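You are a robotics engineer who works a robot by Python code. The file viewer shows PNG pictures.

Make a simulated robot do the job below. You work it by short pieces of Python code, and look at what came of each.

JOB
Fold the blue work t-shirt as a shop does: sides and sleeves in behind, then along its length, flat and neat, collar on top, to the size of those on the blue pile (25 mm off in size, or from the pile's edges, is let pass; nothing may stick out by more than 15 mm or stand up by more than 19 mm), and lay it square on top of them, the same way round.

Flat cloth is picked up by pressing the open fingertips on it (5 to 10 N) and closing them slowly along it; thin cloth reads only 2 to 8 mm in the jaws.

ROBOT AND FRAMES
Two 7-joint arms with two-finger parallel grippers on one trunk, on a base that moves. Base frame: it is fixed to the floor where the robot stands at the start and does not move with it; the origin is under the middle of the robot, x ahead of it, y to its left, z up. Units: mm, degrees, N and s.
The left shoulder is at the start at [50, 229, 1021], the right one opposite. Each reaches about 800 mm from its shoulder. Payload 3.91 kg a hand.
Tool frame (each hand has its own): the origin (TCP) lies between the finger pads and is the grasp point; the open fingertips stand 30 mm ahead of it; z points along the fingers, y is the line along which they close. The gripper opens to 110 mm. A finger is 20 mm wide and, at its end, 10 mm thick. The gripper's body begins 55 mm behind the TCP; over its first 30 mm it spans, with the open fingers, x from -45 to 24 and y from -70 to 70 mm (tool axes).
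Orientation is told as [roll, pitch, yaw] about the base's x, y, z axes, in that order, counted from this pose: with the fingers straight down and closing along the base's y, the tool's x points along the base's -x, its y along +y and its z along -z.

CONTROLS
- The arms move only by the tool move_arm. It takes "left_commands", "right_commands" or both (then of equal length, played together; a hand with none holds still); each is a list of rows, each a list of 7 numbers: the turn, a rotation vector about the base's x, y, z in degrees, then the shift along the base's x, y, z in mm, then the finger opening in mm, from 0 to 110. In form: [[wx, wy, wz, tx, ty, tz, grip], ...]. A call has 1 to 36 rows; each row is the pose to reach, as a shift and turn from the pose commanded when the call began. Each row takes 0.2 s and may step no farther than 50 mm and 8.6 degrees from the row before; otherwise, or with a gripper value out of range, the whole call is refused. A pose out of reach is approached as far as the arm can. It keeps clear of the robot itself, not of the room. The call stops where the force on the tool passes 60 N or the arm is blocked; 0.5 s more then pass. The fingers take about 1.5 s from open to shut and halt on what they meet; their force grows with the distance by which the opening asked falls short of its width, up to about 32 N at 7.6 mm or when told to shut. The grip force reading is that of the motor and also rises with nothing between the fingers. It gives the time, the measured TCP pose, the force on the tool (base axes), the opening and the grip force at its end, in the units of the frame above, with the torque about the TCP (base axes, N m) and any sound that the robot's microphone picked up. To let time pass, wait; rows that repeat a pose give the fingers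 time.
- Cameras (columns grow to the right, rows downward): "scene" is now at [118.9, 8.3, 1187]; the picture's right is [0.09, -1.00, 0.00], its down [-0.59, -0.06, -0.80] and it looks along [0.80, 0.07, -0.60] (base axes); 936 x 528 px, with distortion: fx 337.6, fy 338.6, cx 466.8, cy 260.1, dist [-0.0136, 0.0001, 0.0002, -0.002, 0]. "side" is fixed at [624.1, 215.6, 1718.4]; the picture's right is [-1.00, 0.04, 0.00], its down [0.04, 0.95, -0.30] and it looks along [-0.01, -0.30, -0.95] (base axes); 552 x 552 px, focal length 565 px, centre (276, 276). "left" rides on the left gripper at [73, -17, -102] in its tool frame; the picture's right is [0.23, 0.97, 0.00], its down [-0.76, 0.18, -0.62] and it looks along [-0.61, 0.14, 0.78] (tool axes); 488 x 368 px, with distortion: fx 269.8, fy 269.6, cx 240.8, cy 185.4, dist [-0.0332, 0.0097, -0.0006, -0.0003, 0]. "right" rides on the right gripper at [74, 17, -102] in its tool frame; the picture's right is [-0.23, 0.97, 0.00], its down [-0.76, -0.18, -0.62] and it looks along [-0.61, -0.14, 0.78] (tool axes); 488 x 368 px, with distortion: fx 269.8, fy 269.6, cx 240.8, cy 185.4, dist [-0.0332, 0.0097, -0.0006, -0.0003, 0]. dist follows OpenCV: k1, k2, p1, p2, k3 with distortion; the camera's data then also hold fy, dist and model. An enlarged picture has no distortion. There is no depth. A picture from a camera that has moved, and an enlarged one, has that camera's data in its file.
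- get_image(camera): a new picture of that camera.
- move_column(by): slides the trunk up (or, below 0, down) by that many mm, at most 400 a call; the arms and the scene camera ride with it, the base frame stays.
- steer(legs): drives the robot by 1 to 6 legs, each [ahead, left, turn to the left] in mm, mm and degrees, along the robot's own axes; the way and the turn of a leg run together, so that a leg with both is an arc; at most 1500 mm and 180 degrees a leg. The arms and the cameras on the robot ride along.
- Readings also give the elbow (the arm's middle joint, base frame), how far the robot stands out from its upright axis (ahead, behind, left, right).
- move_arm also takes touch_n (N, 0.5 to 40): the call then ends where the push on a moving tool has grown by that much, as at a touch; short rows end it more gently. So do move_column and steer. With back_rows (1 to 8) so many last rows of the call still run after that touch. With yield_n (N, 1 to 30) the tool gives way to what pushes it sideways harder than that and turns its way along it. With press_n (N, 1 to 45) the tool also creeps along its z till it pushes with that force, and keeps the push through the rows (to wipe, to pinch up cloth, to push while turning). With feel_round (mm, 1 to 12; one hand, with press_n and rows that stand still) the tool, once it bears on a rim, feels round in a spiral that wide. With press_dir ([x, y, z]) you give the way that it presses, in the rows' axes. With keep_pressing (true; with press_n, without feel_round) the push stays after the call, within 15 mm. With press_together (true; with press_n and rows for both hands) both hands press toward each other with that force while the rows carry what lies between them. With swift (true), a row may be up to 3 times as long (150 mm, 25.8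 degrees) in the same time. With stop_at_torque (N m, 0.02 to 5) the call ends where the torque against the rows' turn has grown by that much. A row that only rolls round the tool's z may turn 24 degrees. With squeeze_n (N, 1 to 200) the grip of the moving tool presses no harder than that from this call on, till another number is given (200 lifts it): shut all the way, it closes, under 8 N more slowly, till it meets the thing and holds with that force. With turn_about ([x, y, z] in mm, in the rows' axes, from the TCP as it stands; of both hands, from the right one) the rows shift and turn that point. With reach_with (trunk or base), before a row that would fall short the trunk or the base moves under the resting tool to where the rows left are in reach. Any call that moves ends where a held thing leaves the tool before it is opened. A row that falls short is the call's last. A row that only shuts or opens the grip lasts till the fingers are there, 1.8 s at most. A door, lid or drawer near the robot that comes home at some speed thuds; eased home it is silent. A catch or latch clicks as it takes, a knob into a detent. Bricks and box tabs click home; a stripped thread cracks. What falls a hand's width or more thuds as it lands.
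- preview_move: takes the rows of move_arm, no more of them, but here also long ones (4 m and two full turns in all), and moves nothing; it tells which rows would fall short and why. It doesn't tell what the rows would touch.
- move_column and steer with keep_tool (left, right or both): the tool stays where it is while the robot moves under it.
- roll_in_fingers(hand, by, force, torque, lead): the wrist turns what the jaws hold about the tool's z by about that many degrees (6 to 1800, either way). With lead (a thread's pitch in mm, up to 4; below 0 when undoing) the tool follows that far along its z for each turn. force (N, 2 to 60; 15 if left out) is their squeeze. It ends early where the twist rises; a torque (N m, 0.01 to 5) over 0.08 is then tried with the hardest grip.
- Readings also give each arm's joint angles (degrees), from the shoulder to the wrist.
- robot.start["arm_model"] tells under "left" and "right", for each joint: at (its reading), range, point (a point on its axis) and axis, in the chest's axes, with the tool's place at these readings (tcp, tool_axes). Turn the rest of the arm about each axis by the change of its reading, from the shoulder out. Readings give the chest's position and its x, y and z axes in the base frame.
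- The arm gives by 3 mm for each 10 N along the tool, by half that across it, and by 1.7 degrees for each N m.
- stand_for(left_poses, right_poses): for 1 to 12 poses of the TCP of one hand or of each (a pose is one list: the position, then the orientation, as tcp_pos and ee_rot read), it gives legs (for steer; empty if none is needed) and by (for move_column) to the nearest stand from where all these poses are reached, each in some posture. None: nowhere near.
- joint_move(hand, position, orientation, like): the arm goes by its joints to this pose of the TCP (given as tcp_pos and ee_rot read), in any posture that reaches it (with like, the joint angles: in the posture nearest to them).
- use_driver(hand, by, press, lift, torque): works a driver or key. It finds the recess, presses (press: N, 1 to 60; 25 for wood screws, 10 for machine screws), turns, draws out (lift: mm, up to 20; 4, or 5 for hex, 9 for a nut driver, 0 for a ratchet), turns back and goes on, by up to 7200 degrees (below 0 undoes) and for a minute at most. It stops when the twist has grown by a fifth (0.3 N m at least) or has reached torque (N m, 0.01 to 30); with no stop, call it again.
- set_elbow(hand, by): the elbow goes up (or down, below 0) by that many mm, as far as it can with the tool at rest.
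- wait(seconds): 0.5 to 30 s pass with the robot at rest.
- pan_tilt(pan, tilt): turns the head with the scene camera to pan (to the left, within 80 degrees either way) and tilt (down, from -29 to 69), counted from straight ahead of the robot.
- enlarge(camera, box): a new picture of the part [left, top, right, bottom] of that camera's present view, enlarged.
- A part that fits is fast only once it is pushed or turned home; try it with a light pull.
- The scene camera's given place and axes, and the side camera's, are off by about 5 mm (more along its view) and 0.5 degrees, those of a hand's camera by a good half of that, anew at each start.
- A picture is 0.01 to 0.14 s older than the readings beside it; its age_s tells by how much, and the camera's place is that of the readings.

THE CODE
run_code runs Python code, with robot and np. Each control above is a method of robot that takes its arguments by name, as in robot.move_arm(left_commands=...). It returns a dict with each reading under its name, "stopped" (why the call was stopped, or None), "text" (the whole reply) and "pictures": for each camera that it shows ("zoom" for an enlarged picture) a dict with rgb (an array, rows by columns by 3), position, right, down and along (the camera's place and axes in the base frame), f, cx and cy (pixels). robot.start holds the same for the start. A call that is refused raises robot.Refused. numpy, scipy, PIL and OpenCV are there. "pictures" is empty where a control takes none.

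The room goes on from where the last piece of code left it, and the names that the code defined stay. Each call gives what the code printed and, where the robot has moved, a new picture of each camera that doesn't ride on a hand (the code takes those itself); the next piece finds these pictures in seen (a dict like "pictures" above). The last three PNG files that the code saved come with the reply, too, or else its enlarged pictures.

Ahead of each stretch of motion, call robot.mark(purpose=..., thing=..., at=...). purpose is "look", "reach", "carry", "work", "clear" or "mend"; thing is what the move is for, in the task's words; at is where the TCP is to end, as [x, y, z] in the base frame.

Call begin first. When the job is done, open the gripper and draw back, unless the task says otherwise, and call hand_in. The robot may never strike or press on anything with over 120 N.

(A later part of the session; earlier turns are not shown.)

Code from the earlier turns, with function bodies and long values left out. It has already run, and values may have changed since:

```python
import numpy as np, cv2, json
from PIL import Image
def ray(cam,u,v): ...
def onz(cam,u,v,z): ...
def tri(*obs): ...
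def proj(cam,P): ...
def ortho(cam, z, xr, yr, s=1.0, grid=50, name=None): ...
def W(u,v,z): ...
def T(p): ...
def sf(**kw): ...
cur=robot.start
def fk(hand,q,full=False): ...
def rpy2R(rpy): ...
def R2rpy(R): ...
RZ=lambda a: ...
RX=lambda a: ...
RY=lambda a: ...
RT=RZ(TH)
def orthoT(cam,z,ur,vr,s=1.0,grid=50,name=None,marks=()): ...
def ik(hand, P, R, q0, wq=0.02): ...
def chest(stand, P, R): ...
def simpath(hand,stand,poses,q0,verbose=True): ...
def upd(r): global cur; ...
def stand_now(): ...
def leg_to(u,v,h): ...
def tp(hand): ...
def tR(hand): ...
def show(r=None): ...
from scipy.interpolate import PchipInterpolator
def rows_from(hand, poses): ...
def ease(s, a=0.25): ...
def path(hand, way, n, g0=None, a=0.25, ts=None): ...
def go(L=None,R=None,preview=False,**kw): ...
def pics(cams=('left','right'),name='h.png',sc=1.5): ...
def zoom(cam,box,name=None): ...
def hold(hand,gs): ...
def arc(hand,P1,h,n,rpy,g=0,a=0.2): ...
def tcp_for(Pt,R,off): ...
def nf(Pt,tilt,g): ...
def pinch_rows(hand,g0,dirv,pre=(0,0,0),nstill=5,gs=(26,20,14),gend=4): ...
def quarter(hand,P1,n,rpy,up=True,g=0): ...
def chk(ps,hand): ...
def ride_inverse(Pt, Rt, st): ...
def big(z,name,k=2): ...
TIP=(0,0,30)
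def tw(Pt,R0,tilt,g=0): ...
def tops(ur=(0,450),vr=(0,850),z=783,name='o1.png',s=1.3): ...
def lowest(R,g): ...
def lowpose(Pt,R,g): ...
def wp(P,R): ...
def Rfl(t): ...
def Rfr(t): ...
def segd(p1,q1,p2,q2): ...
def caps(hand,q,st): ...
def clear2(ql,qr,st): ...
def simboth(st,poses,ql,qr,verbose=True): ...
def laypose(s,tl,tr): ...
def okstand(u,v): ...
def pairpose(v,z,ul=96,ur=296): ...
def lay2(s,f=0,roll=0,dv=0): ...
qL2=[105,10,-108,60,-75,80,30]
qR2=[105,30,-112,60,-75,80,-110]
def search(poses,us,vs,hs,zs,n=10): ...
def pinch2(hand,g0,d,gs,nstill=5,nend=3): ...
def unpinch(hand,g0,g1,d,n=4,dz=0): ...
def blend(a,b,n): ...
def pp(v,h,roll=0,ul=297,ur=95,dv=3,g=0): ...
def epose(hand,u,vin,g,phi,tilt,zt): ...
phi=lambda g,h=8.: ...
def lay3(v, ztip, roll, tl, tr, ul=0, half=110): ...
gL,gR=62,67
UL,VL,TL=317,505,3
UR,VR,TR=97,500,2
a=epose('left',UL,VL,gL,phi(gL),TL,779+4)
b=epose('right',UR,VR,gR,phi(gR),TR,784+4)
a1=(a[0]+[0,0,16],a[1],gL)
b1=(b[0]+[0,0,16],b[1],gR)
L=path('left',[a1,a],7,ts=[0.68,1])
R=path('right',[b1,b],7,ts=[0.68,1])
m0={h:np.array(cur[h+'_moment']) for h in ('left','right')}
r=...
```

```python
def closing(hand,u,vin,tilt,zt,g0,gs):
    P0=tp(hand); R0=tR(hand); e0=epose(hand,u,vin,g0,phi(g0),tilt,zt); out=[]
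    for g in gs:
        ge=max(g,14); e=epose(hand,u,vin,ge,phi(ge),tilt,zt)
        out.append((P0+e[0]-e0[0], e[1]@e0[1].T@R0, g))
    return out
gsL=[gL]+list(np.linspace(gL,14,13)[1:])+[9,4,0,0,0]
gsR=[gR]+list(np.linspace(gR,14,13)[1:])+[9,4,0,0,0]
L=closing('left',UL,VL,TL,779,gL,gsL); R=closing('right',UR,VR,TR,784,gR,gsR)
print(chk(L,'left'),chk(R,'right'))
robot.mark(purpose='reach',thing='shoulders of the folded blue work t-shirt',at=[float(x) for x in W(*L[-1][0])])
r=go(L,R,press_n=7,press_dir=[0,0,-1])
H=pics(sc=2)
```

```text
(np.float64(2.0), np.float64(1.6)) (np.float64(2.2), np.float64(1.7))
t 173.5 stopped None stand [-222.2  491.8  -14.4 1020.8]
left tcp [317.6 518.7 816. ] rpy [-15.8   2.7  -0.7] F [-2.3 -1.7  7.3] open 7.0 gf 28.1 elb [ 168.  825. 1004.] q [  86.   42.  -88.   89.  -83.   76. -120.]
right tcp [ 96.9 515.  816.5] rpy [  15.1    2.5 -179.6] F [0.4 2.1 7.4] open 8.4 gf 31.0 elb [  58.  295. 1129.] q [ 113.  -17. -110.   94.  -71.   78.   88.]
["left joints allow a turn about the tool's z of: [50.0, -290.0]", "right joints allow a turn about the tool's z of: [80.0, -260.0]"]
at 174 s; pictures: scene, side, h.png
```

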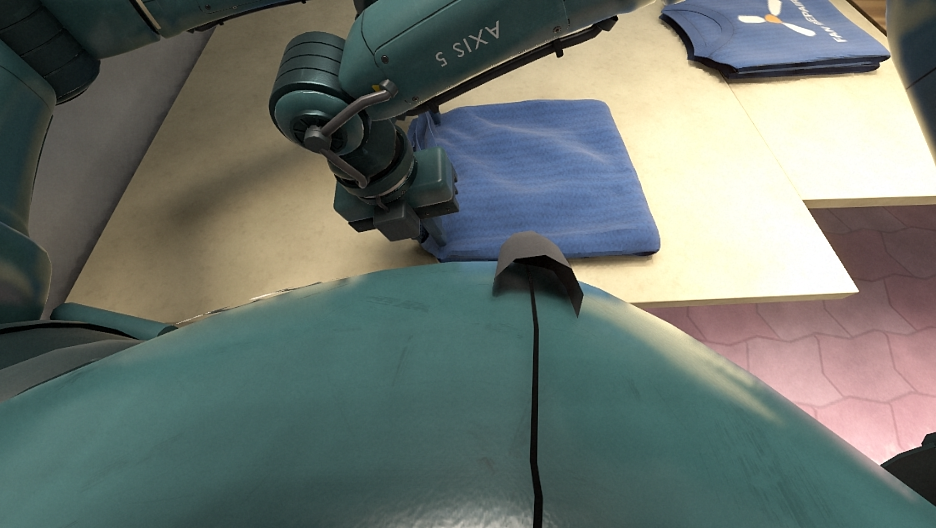

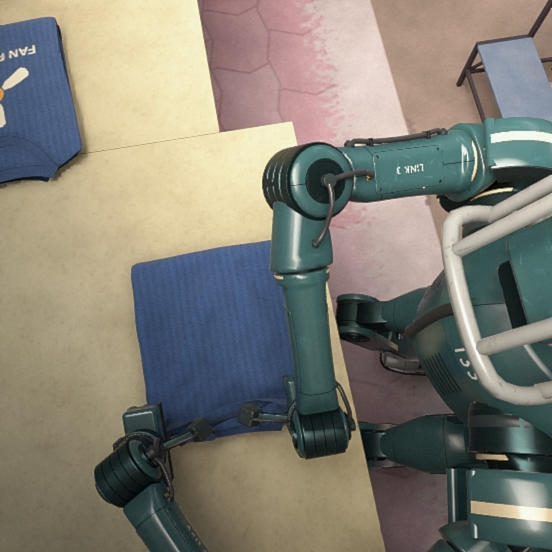

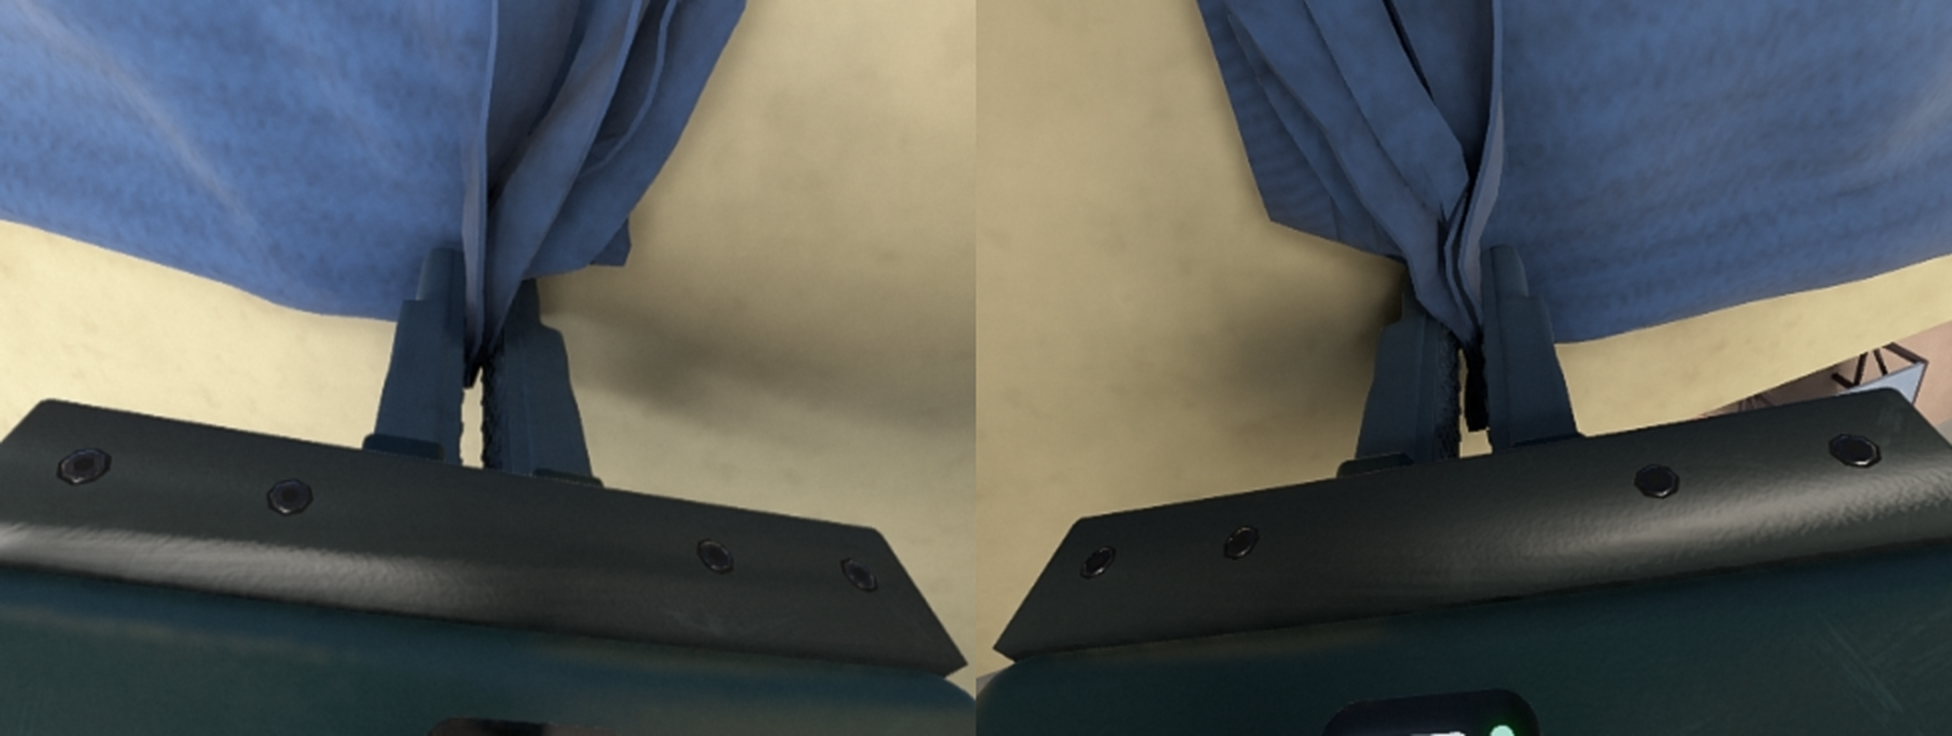

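```python
zl=zoom('left',[170,20,370,240],'zl.png'); zr=zoom('right',[110,20,310,240],'zr.png')
zs=zoom('side',[110,370,330,500],'zs.png')
```

```text
at 175 s; pictures: zl.png, zr.png, zs.png
```

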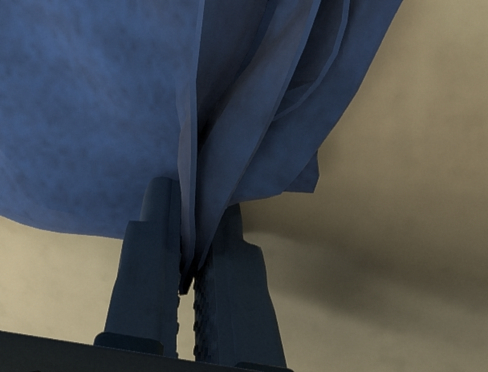

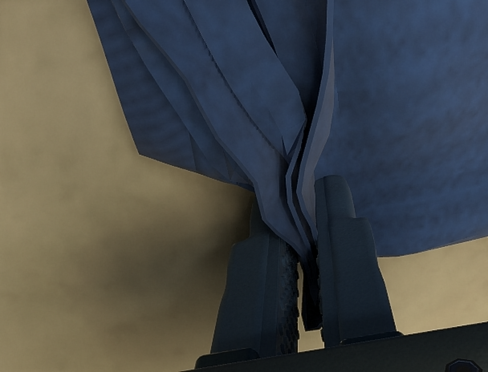

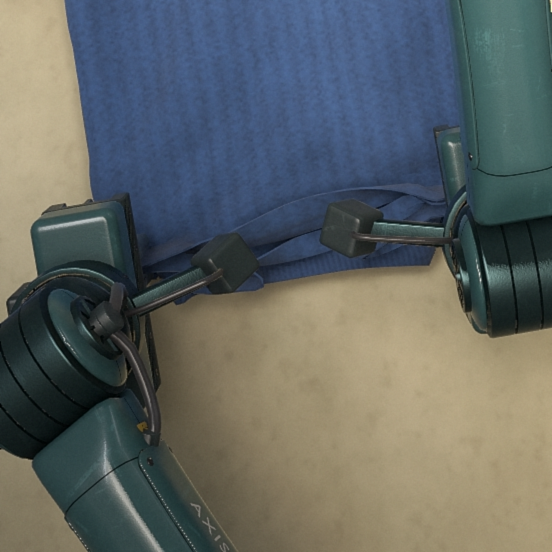

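```python
tl0=tp('left')+tR('left')@TIP; tr0=tp('right')+tR('right')@TIP; print(tl0.round(1),tr0.round(1))
HALF=np.linalg.norm((tl0-tr0)[:2])/2; C0=(tl0+tr0)/2; PS0=np.degrees(np.arctan2(*(tl0-tr0)[1::-1])); print(HALF,C0,PS0)
def pair(c,psi,roll,tl,tr,dz=3,half=None,g=0):
    half=HALF-0.5 if half is None else half
    Rz=RZ(psi); Rl=Rz@RX(roll)@rpy2R((0,tl,0)); Rr=Rz@RX(roll)@rpy2R((0,tr,180)); c=np.array(c,float); n=Rz@[1,0,0]
    return (tcp_for(c+half*n,Rl,TIP),Rl,g),(tcp_for(c-half*n+[0,0,dz],Rr,TIP),Rr,g)
w=[pair((C0[0],C0[1]-3,815),PS0,-17,3,2.5),pair((C0[0],C0[1]-50,925),PS0,-15,5,1.5)]
L=path('left',[x[0] for x in w],10,g0=0); R=path('right',[x[1] for x in w],10,g0=0)
print(chk(L,'left'),chk(R,'right'))
t=go(L,R,preview=True)
if 'every row' in t:
    robot.mark(purpose='carry',thing='folded blue work t-shirt',at=[float(x) for x in W(*L[-1][0])])
    go(L,R); H=pics()
```

```text
[316.1 510.5 787.2] [ 98.2 507.2 787.6]
108.99514878286693 [207.16008672 508.86986459 787.36444711] 0.874724227893649
(np.float64(20.2), np.float64(0.6)) (np.float64(20.5), np.float64(1.0))
every row is in reach
t 177.6 stopped None stand [-222.2  491.8  -14.4 1020.6]
left tcp [318.9 469.7 949.1] rpy [-14.4   4.9  -0.1] F [-0.6 -0.  -0.5] open 6.7 gf 27.2 elb [ 184.  767. 1063.] q [  98.   30.  -82.   78.  -75.   92. -115.]
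right tcp [ 97.1 464.1 954.2] rpy [  15.     1.  -178.3] F [-0.1  0.  -0.7] open 8.2 gf 30.1 elb [  26.  226. 1193.] q [124.  -2. -98.  99. -60.  92.  79.]
["left joints allow a turn about the tool's z of: [50.0, -310.0]", "right joints allow a turn about the tool's z of: [120.0, -260.0]"]
at 178 s; pictures: scene, side, h.png
```

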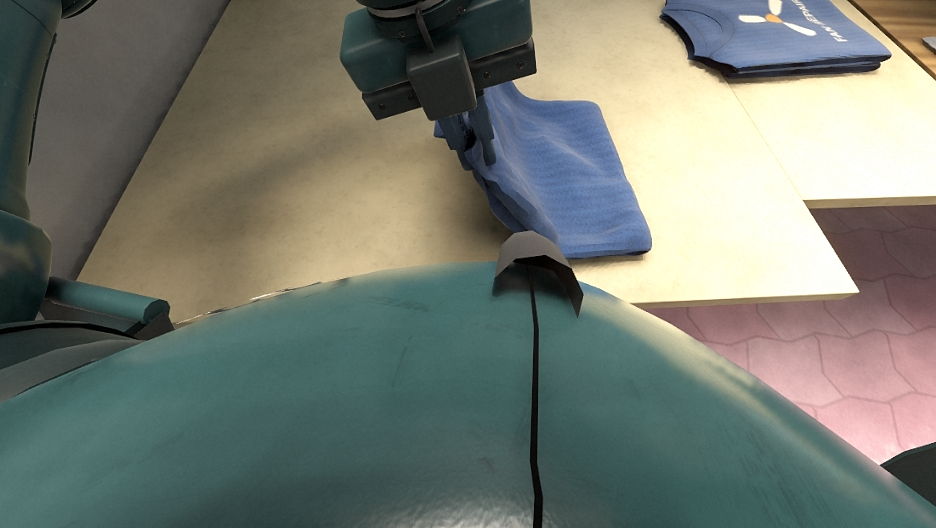

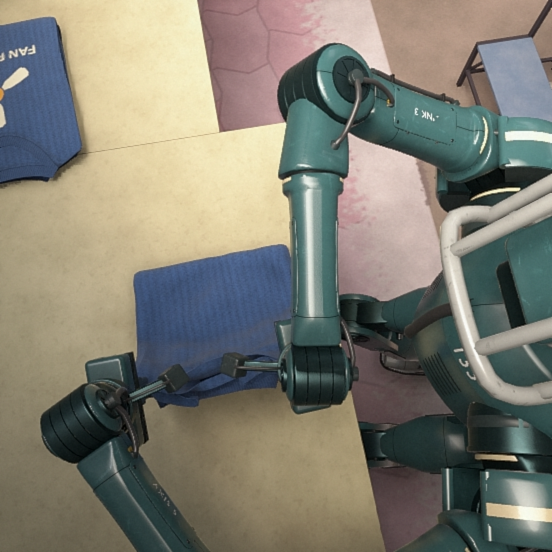

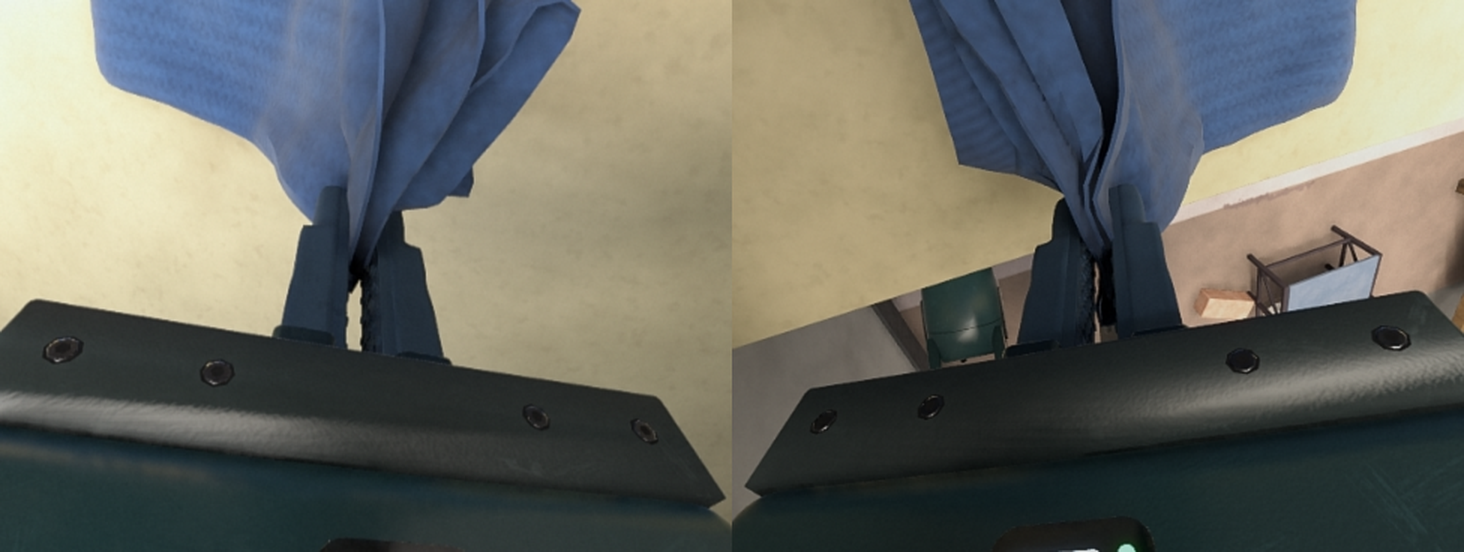

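```python
show()
z=zoom('scene',[400,60,680,270],'z1.png')
z2=zoom('side',[110,300,330,440],'z2.png')
```

```text
t 177.6 stopped None stand [-222.2  491.8  -14.4 1020.6]
left tcp [318.9 469.7 949.1] rpy [-14.4   4.9  -0.1] F [-0.6 -0.  -0.5] open 6.7 gf 27.2 elb [ 184.  767. 1063.] q [  98.   30.  -82.   78.  -75.   92. -115.]
right tcp [ 97.1 464.1 954.2] rpy [  15.     1.  -178.3] F [-0.1  0.  -0.7] open 8.2 gf 30.1 elb [  26.  226. 1193.] q [124.  -2. -98.  99. -60.  92.  79.]
at 180 s; pictures: z1.png, z2.png
```

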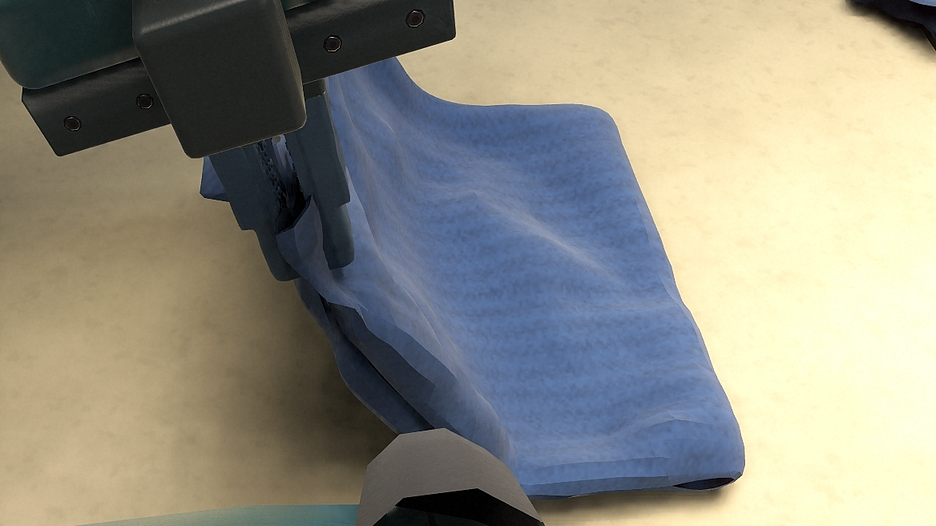

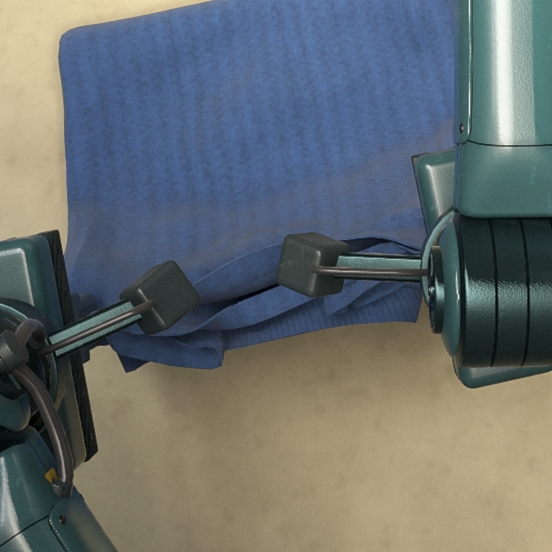

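```python
import time
AX=np.array([-0.0906,0.9959,0]); NN=np.array([0.9959,0.0906,0]); PC=np.array([531.5,13,0])
def onpile(v,z,dn=0):
    c=PC+AX*(v-PC[1])/AX[1]+NN*dn; c[2]=z; return c
def layp(v,z,roll,tl,tr,dn=-4,psi=186):
    a,b=pair(onpile(v,z,dn),psi,roll,tl,tr,dz=0); return (a[0],a[1]),(b[0],b[1])
res=[]; t0=time.time()
for (u,v) in ((-10,-195),(-10,-230),(-10,-270)):
  for h in (35,42,50):
    for z in (1100,1160):
      for tl,tr in ((12,-5),(18,-10)):
        for r0 in (30,45):
            ps=[layp(-285,1130,r0,tl,tr),layp(-150,985,(r0+15)/2,tl,tr),layp(-15,835,15,tl,tr),layp(55,835,0,tl,tr)]
            ql,qr,w,cl=simboth((u,v,h,z),ps,qL2,qR2,verbose=False)
            res.append((round(w),cl,u,v,h,z,tl,tr,r0))
  print(time.time()-t0)
res.sort(key=lambda r:r[0]-min(r[1],20))
for r in res[:25]: print(r)
```

```text
5.464467763900757
11.762747287750244
18.422976970672607
(0, 34, -10, -195, 35, 1160, 18, -10, 45)
(0, 23, -10, -230, 42, 1100, 18, -10, 45)
(0, 42, -10, -230, 42, 1160, 18, -10, 45)
(6, 31, -10, -230, 42, 1160, 12, -5, 45)
(9, 26, -10, -195, 35, 1160, 12, -5, 45)
(0, 10, -10, -195, 35, 1100, 18, -10, 45)
(10, 24, -10, -230, 42, 1100, 12, -5, 45)
(10, 44, -10, -270, 50, 1160, 18, -10, 45)
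(11, 37, -10, -270, 42, 1100, 18, -10, 30)
(11, 21, -10, -270, 42, 1100, 18, -10, 45)
(11, 17, -10, -230, 35, 1100, 18, -10, 30)
(16, 44, -10, -195, 35, 1160, 18, -10, 30)
(16, 34, -10, -230, 35, 1160, 18, -10, 30)
(16, 34, -10, -230, 35, 1160, 18, -10, 45)
(17, 41, -10, -195, 42, 1160, 18, -10, 45)
(17, 34, -10, -270, 42, 1160, 18, -10, 30)
(17, 34, -10, -270, 42, 1160, 18, -10, 45)
(18, 33, -10, -195, 35, 1100, 18, -10, 30)
(18, 31, -10, -195, 42, 1100, 18, -10, 45)
(21, 21, -10, -270, 42, 1100, 12, -5, 30)
(21, 44, -10, -270, 50, 1100, 18, -10, 45)
(21, 32, -10, -270, 50, 1160, 12, -5, 45)
(11, 9, -10, -230, 35, 1100, 18, -10, 45)
(23, 28, -10, -195, 35, 1160, 12, -5, 30)
(23, 44, -10, -230, 42, 1160, 18, -10, 30)
at 180 s; pictures: none, as the robot has not moved
```

```python
Image.fromarray(robot.start['pictures']['scene']['rgb']).resize((1640,925),Image.LANCZOS).save('st.png')
ps=[layp(-275,1130,45,15,-8),layp(-150,985,30,15,-8),layp(-15,835,15,15,-8),layp(55,835,0,15,-8)]
print(sf(left_poses=[wp(*p[0]) for p in ps],right_poses=[wp(*p[1]) for p in ps]))
print(sf(left_poses=[wp(*p[0]) for p in ps[2:]],right_poses=[wp(*p[1]) for p in ps[2:]]))
print(sf(left_poses=[wp(*p[0]) for p in ps[:1]],right_poses=[wp(*p[1]) for p in ps[:1]]))
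```

```text
None
None
None
at 180 s; pictures: scene, side, st.png
```

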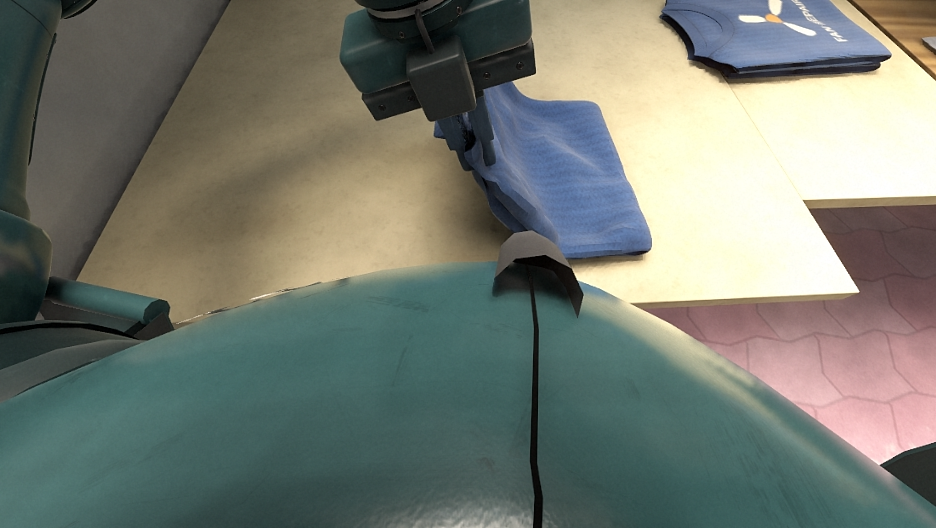

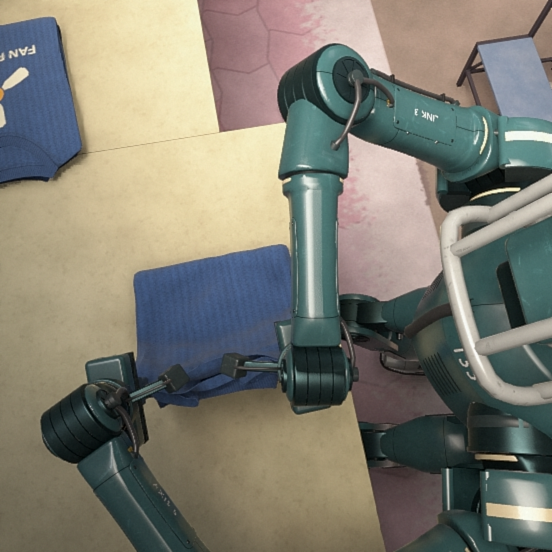

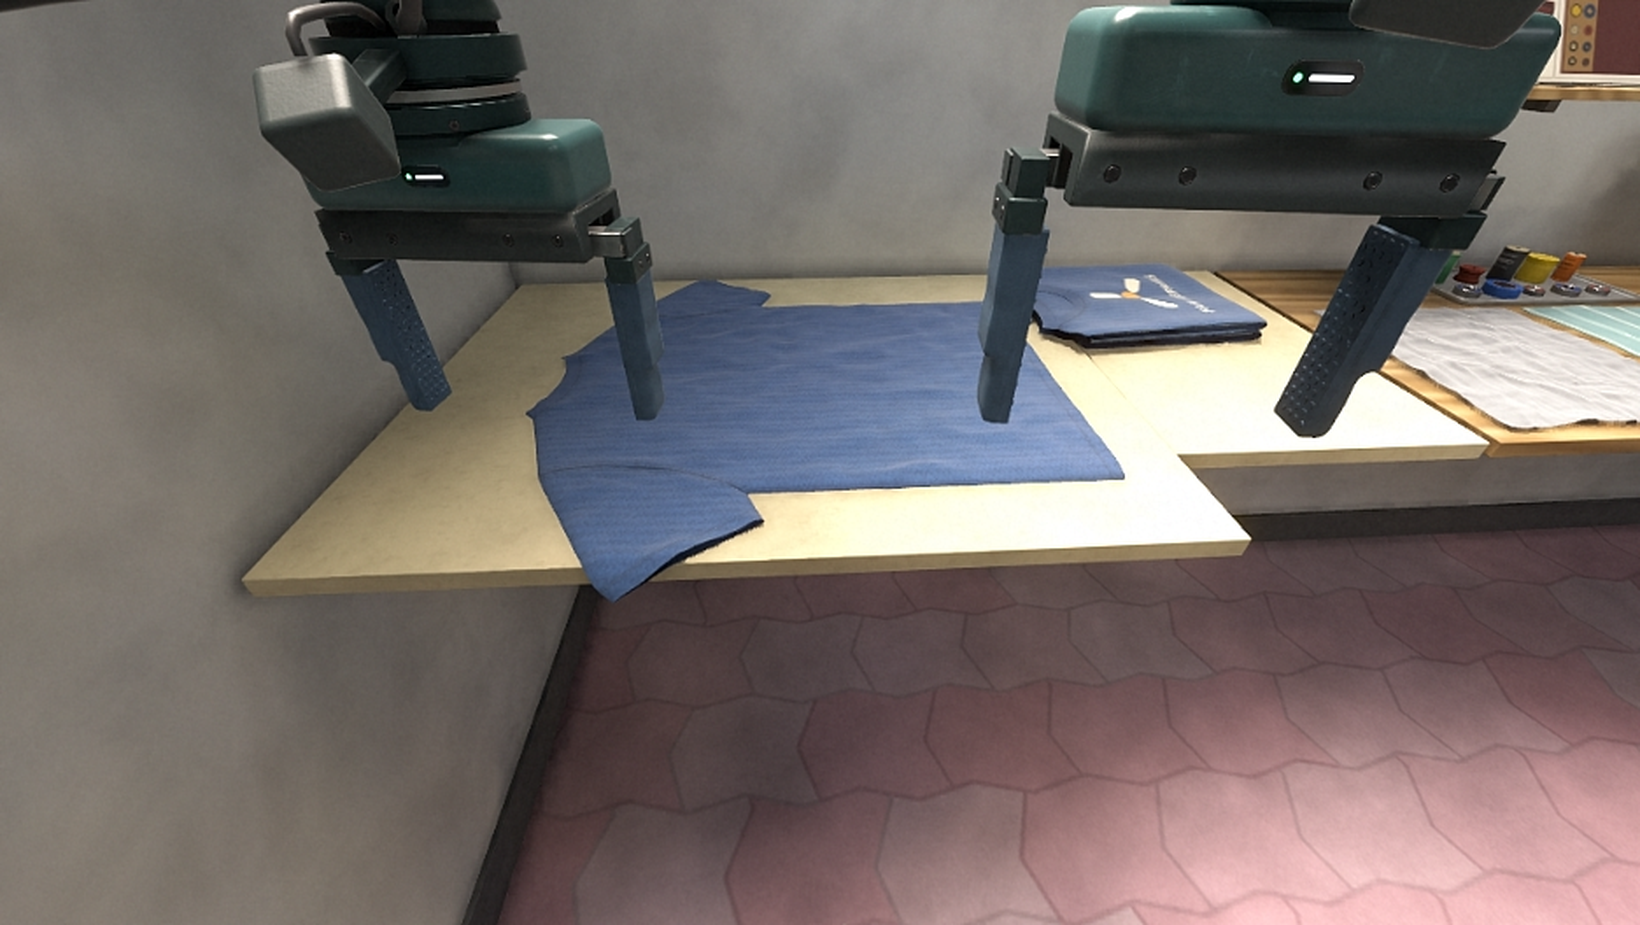

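```python
c0=robot.start['pictures']['scene']
for uu in (730,560):
    d=np.array(c0['right'])*(870-c0['cx'])/c0['f']+np.array(c0['down'])*(57-c0['cy'])/c0['f']+np.array(c0['along']); p=T(c0['position']); dt=RT.T@d
    print('shelf corner if u=',uu,(p+dt*(uu-p[0])/dt[0]).round())
ST2=(-10,-220,40); ZT=1160; S0=stand_now()
def rel(a,l,z,st=None):
    st=S0 if st is None else st
    return np.array([st[0],st[1],0])+RZ(st[2])@np.array([a,l,0.])+[0,0,z]
def shift(p,dz): return (p[0]+[0,0,dz],p[1],0)
dz=S0[3]-ZT
turn=[pair((205,440,1110),5,-8,7,0),pair(rel(440,-20,1160),S0[2]+55,0,9,-2,dz=1),pair(rel(450,-80,1165),S0[2]+95,8,12,-5,dz=0),pair(rel(440,-170,1165),S0[2]+125,20,14,-7,dz=0)]
ps=[layp(-250,1160,42,15,-8),layp(-275,1125,45,15,-8),layp(-150,985,30,15,-8),layp(-15,835,15,15,-8),layp(55,835,0,15,-8)]
lay=[[ride_inverse(p[i][0],p[i][1],ST2) for i in (0,1)] for p in ps]
seq=[[shift(p[i],dz) for i in (0,1)] for p in turn+lay]
t=go([s[0] for s in seq],[s[1] for s in seq],preview=True)
# model, finely stepped
fine=[]; prev=[(tp('left'),tR('left'),0),(tp('right'),tR('right'),0)]
for s in seq:
    a=blend(prev[0],s[0],2); b=blend(prev[1],s[1],2); fine+=[((x[0],x[1]),(y[0],y[1])) for x,y in zip(a,b)]; prev=s
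o=simboth(S0,fine,cur['left_joint angles'],cur['right_joint angles'])
```

```text
shelf corner if u= 730 [ 730. -829. 1071.]
shelf corner if u= 560 [ 560. -635. 1089.]
every row is in reach
err 0 0 (30, 'cam', 'cam') L [ 102.   26.  -83.   73.  -73.   97. -113.] [ 184.  747. 1081.] R [125.   3. -95. 100. -59.  93.  75.]
err 0 0 (31, 'cam', 'cam') L [ 105.   22.  -83.   67.  -72.  102. -112.] [ 183.  724. 1098.] R [126.   8. -93. 101. -57.  94.  72.]
err 0 0 (22, 'cam', 'cam') L [108.  20. -84.  67. -69. 104. -91.] [ 178.  715. 1117.] R [123.  21. -89. 104. -59.  99.  47.]
err 0 0 (32, 'cam', 'cam') L [112.  18. -85.  65. -66. 106. -71.] [ 172.  704. 1136.] R [120.  32. -85. 101. -60. 106.  19.]
err 0 0 (21, 'cam', 'cam') L [114.  19. -86.  72. -60. 103. -45.] [ 169.  714. 1142.] R [116.  33. -85.  91. -64. 113. -11.]
err 0 0 (35, 'cam', 'cam') L [116.  21. -88.  80. -56.  97. -20.] [ 164.  725. 1151.] R [122.  31. -98.  79. -63. 113. -46.]
err 0 0 (30, 'cam', 'cam') L [117.  18. -88.  83. -51.  89.   2.] [ 161.  708. 1159.] R [ 127.   27. -112.   71.  -60.  113.  -72.]
err 0 0 (37, 'cam', 'cam') L [119.  14. -89.  87. -48.  79.  23.] [ 155.  690. 1170.] R [ 129.   22. -124.   63.  -60.  113.  -98.]
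err 0 0 (36, 'cam', 'cam') L [118.  -0. -89.  80. -47.  64.  38.] [ 142.  614. 1168.] R [ 132.   25. -136.   63.  -68.  113. -120.]
err 0 0 (30, 'body', 'fore') L [118. -16. -90.  68. -46.  51.  51.] [ 107.  534. 1157.] R [ 133.   29. -143.   64.  -80.  110. -139.]
err 0 0 (37, 'body', 'fore') L [116. -17. -92.  69. -47.  47.  52.] [ 108.  528. 1148.] R [ 133.   31. -145.   68.  -81.  108. -137.]
err 0 0 (39, 'cam', 'cam') L [114. -19. -93.  70. -48.  43.  52.] [ 108.  522. 1138.] R [ 132.   33. -145.   71.  -83.  108. -135.]
err 0 0 (39, 'cam', 'cam') L [ 112.  -13. -101.   77.  -52.   42.   50.] [ 131.  547. 1127.] R [ 123.   30. -140.   68.  -79.  100. -128.]
err 0 0 (39, 'cam', 'cam') L [ 109.   -9. -109.   82.  -57.   40.   48.] [ 147.  566. 1113.] R [ 113.   25. -136.   62.  -76.   92. -123.]
err 0 0 (39, 'cam', 'cam') L [ 105.   -6. -118.   82.  -62.   38.   44.] [ 160.  579. 1092.] R [ 101.   18. -133.   50.  -74.   84. -122.]
err 0 0 (39, 'cam', 'cam') L [ 100.   -5. -127.   79.  -68.   35.   41.] [ 168.  584. 1063.] R [  87.    6. -129.   25.  -71.   78. -128.]
err 0 0 (39, 'cam', 'cam') L [ 103.   -6. -130.   80.  -71.   37.   43.] [ 164.  581. 1079.] R [  85.    4. -126.   20.  -68.   74. -130.]
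err 0 0 (38, 'cam', 'cam') L [ 106.   -7. -134.   80.  -73.   39.   45.] [ 159.  576. 1091.] R [  82.   -2. -122.    8.  -65.   72. -136.]
at 180 s; pictures: scene, side
```

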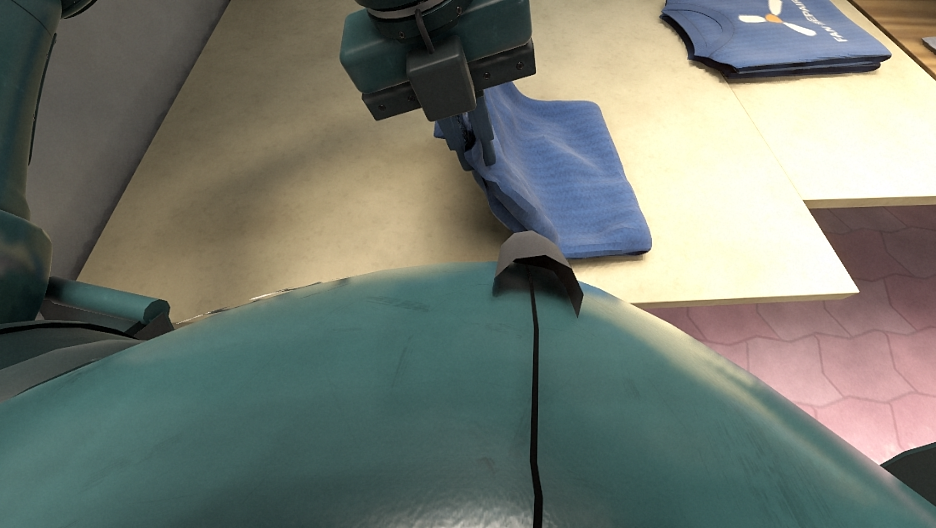

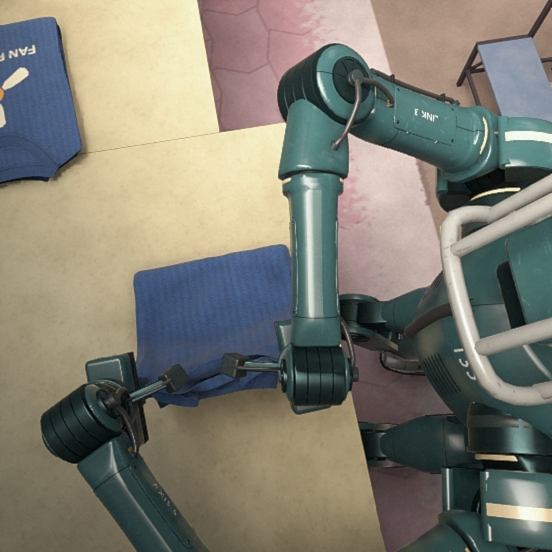

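```python
def ppath(keys,n,ts=None,a=0.25,half=None):
    # keys: list of [cu,cv,cz,psi,roll,tl,tr,dz]; first is the present state
    K=np.array(keys,float)
    if ts is None:
        d=[max(np.linalg.norm(K[i+1,:3]-K[i,:3]),5.8*np.linalg.norm(K[i+1,3:5]-K[i,3:5]),1e-3) for i in range(len(K)-1)]
        t=np.r_[0,np.cumsum(d)]/sum(d)
    else: t=np.r_[0,ts]
    s=np.clip(ease(np.arange(1,n+1)/n,a),0,1) if a else np.arange(1,n+1)/n
    X=PchipInterpolator(t,K)(s); out=[pair(x[:3],*x[3:8],half=half) for x in X]
    return [o[0] for o in out],[o[1] for o in out]
def pairnow():
    a=tp('left')+tR('left')@TIP; b=tp('right')+tR('right')@TIP; c=(a+b)/2; c[2]=a[2]
    psi=np.degrees(np.arctan2(*(a-b)[1::-1]))%360
    if psi>300: psi-=360
    o=[]
    for h,y in (('left',0),('right',180)):
        z=RZ(-psi)@tR(h)@[0,0,1]; o.append((np.degrees(np.arctan2(z[1],-z[2])),np.degrees(np.arcsin(-z[0] if y==0 else z[0]))))
    return [*c,psi,(o[0][0]+o[1][0])/2,o[0][1],o[1][1],b[2]-a[2]], np.linalg.norm((a-b)[:2])/2
print(np.round(pairnow()[0],1),pairnow()[1])
robot.mark(purpose='carry',thing='folded blue work t-shirt',at=[float(x) for x in W(*(tp('left')+[0,0,140]))])
upd(robot.move_column(by=140)); show()
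k0=pairnow()[0]; S0=stand_now()
keys=[k0,[205,435,1125,5,-8,7,0,3],[*rel(440,-25,1160),S0[2]+50,0,9,-2,1],[*rel(450,-80,1165),S0[2]+95,6,12,-5,0]]
L,R=ppath(keys,24); print(chk(L,'left'),chk(R,'right'))
t=go(L,R,preview=True)
if 'every row' in t:
    robot.mark(purpose='carry',thing='folded blue work t-shirt',at=[float(x) for x in W(*L[-1][0])])
    go(L,R)
    upd(robot.pan_tilt(pan=-18,tilt=42)); H=pics()
```

```text
[207.2 459.3 920.1   1.5 -14.7   5.1   1.    5.1] 109.33470315322258
t 181.9 stopped None stand [-222.2  491.8  -14.4 1160.3]
left tcp [ 318.9  469.5 1088.1] rpy [-14.4   4.9  -0.1] F [-1.1 -0.  -0.8] open 6.7 gf 27.0 elb [ 184.  769. 1207.] q [  99.   30.  -84.   78.  -74.   91. -115.]
right tcp [  97.3  464.4 1092.6] rpy [  15.     1.  -178.3] F [-0.3 -0.1 -1. ] open 8.2 gf 29.5 elb [  26.  226. 1333.] q [124.  -2. -98.  99. -60.  92.  79.]
(np.float64(18.9), np.float64(5.8)) (np.float64(24.3), np.float64(5.8))
every row is in reach
t 187.3 stopped None stand [-222.2  491.8  -14.4 1161.6]
left tcp [ 215.6  415.2 1194.9] rpy [ 5.9 12.  81.6] F [-0.4 -0.1 -0.8] open 6.5 gf 26.9 elb [ 164.  728. 1293.] q [116.  22. -87.  82. -57.  96. -19.]
right tcp [ 179.3  197.7 1195.5] rpy [ -5.7  -5.1 -99.4] F [ 0.1  0.5 -0.6] open 8.0 gf 29.2 elb [ -57.   65. 1332.] q [ 130.   31. -109.   82.  -58.  106.  -48.]
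["left joints allow a turn about the tool's z of: [160.0, -220.0]", "right joints allow a turn about the tool's z of: [230.0, -130.0]"]
at 189 s; pictures: scene, side, h.png
```

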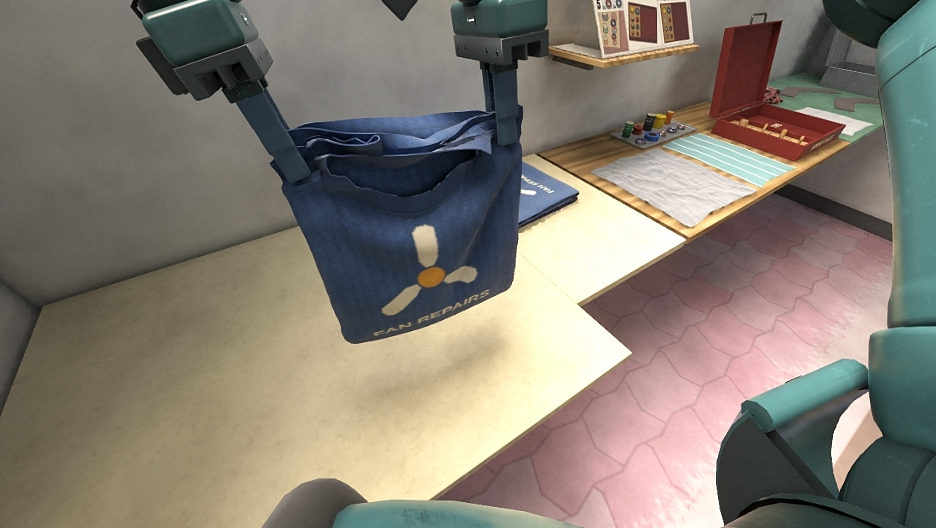

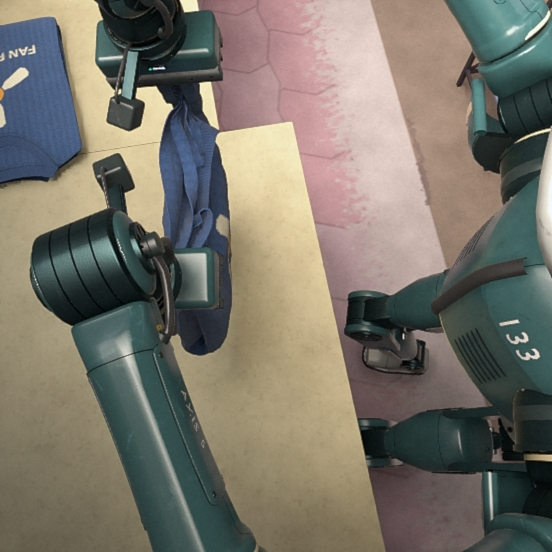

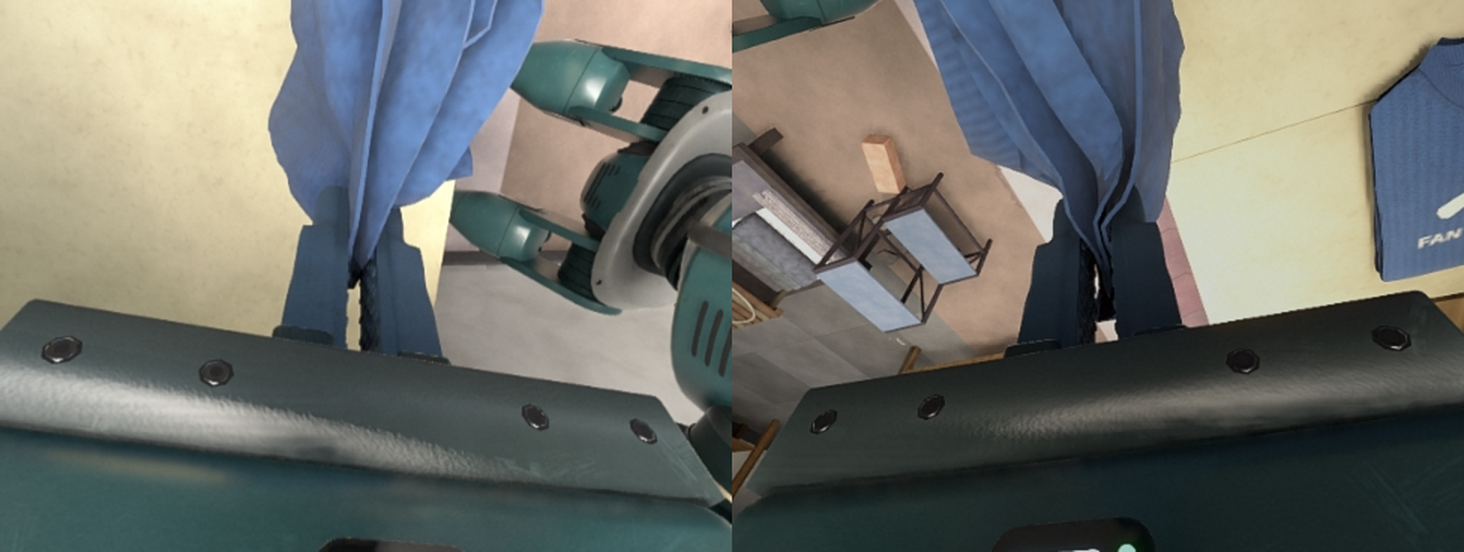

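```python
z=zoom('scene',[230,90,590,360],'z1.png')
sd=robot.get_image(camera='side')['pictures']['side']
a=orthoT(sd,0,(-1000,400),(-1200,600),0.5,100); b=orthoT(H['right'],0,(-1000,400),(-1200,600),0.5,100)
Image.fromarray(np.vstack([a,b])).save('o1.png')
```

```text
at 191 s; pictures: z1.png, o1.png
```

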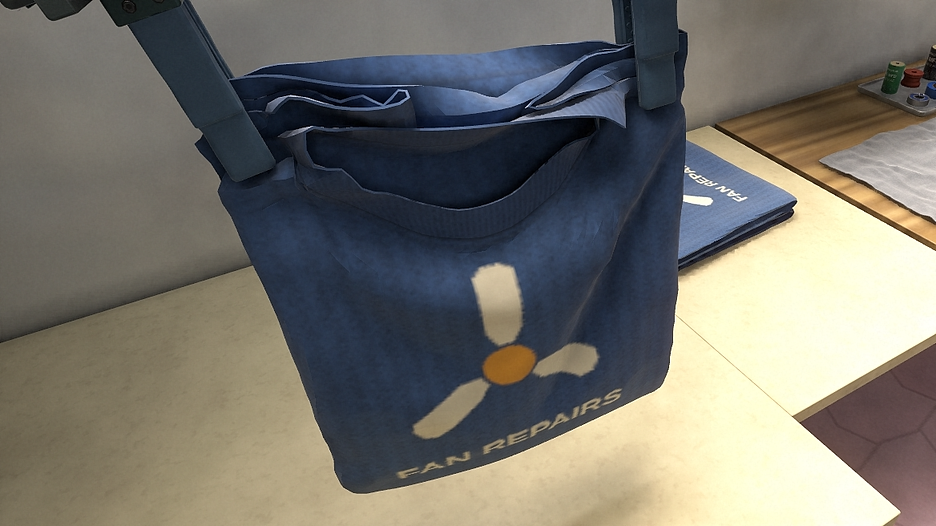

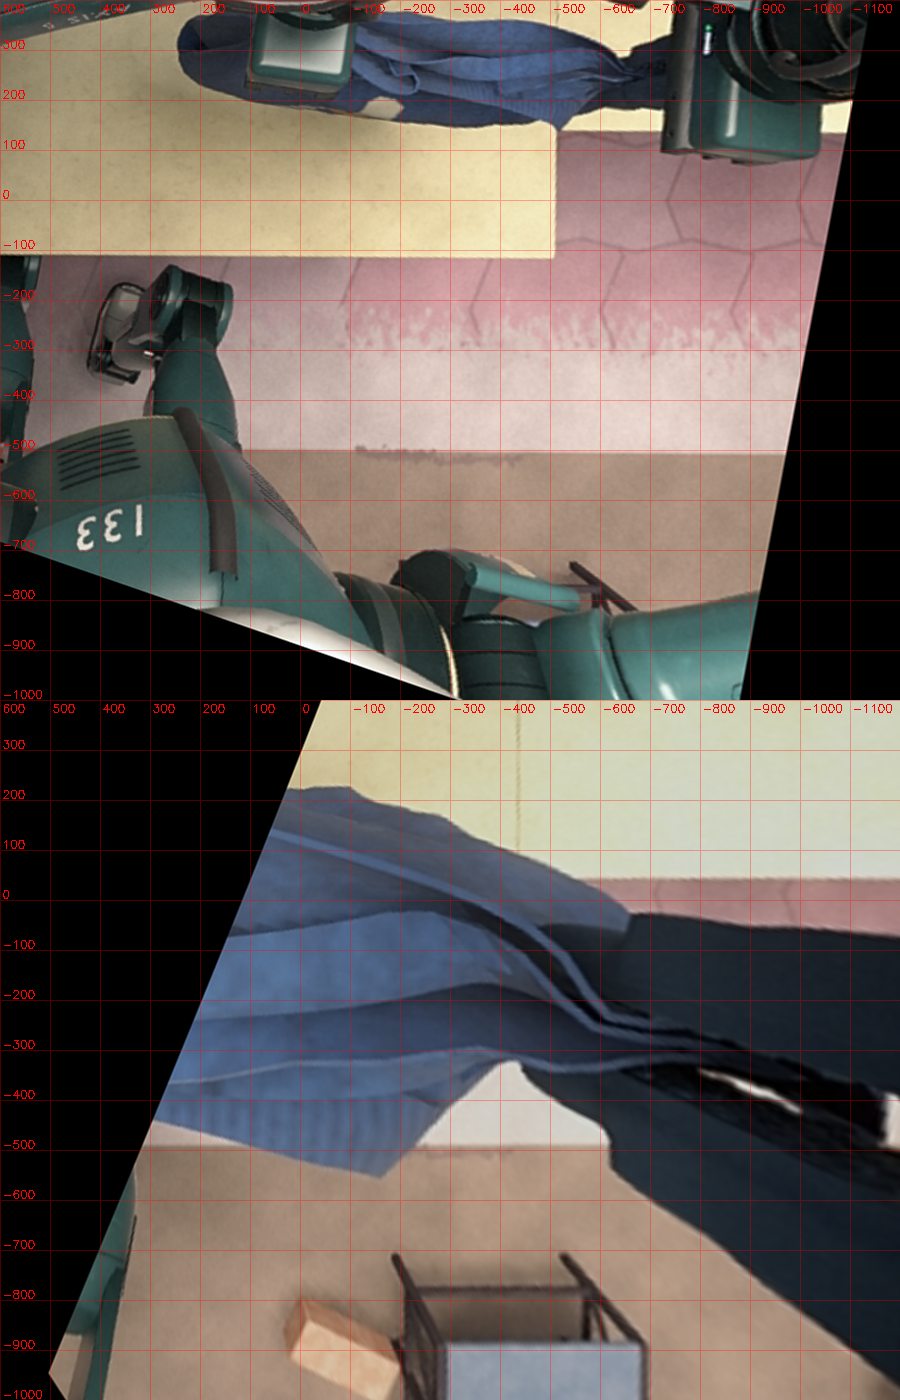

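```python
s=stand_now(); print(s)
mk=[(s[0],s[1])]+[tuple(rel(a,l,0,s)[:2]) for a,l in ((100,0),(150,0),(200,0),(0,150),(0,-150),(100,150),(100,-150))]
ims=[orthoT(H['left'],zz,(-400,100),(200,800),1.0,50,marks=mk) for zz in (680,780,860)]
Image.fromarray(np.clip(np.hstack(ims)*1.3,0,255).astype(np.uint8)).save('o1.png')
z=zoom('left',[290,0,488,300],'z1.png')
print(cur['stands out'])
```

```text
[-222.22872307  491.83164258  -14.4        1161.6       ]
[530.0, 300.0, 380.0, 440.0]
at 194 s; pictures: o1.png, z1.png
```

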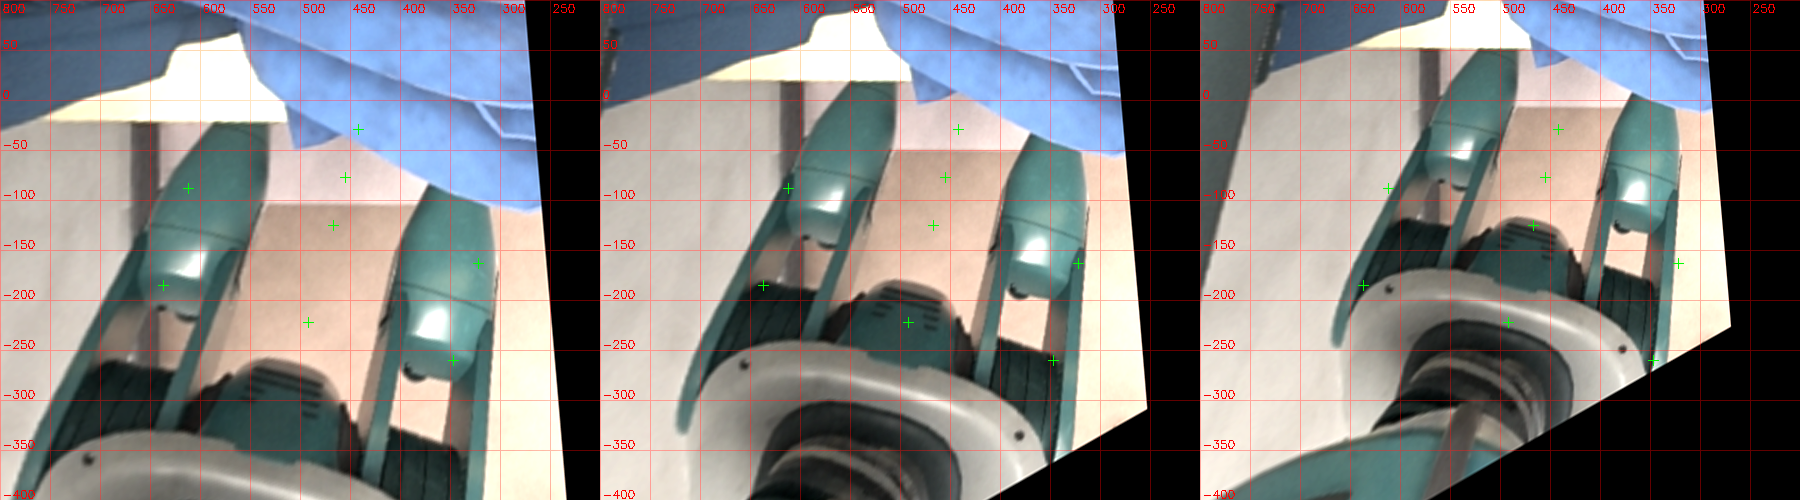

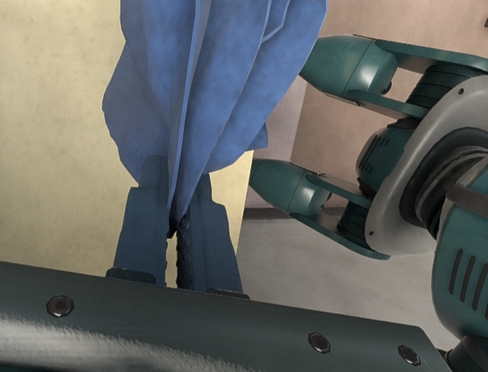

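```python
zz=zoom('left',[335,20,488,225]); big(zz,'z1.png',3)
print(zz['rgb'].shape)
```

```text
(372, 488, 3)
at 196 s; pictures: z1.png
```

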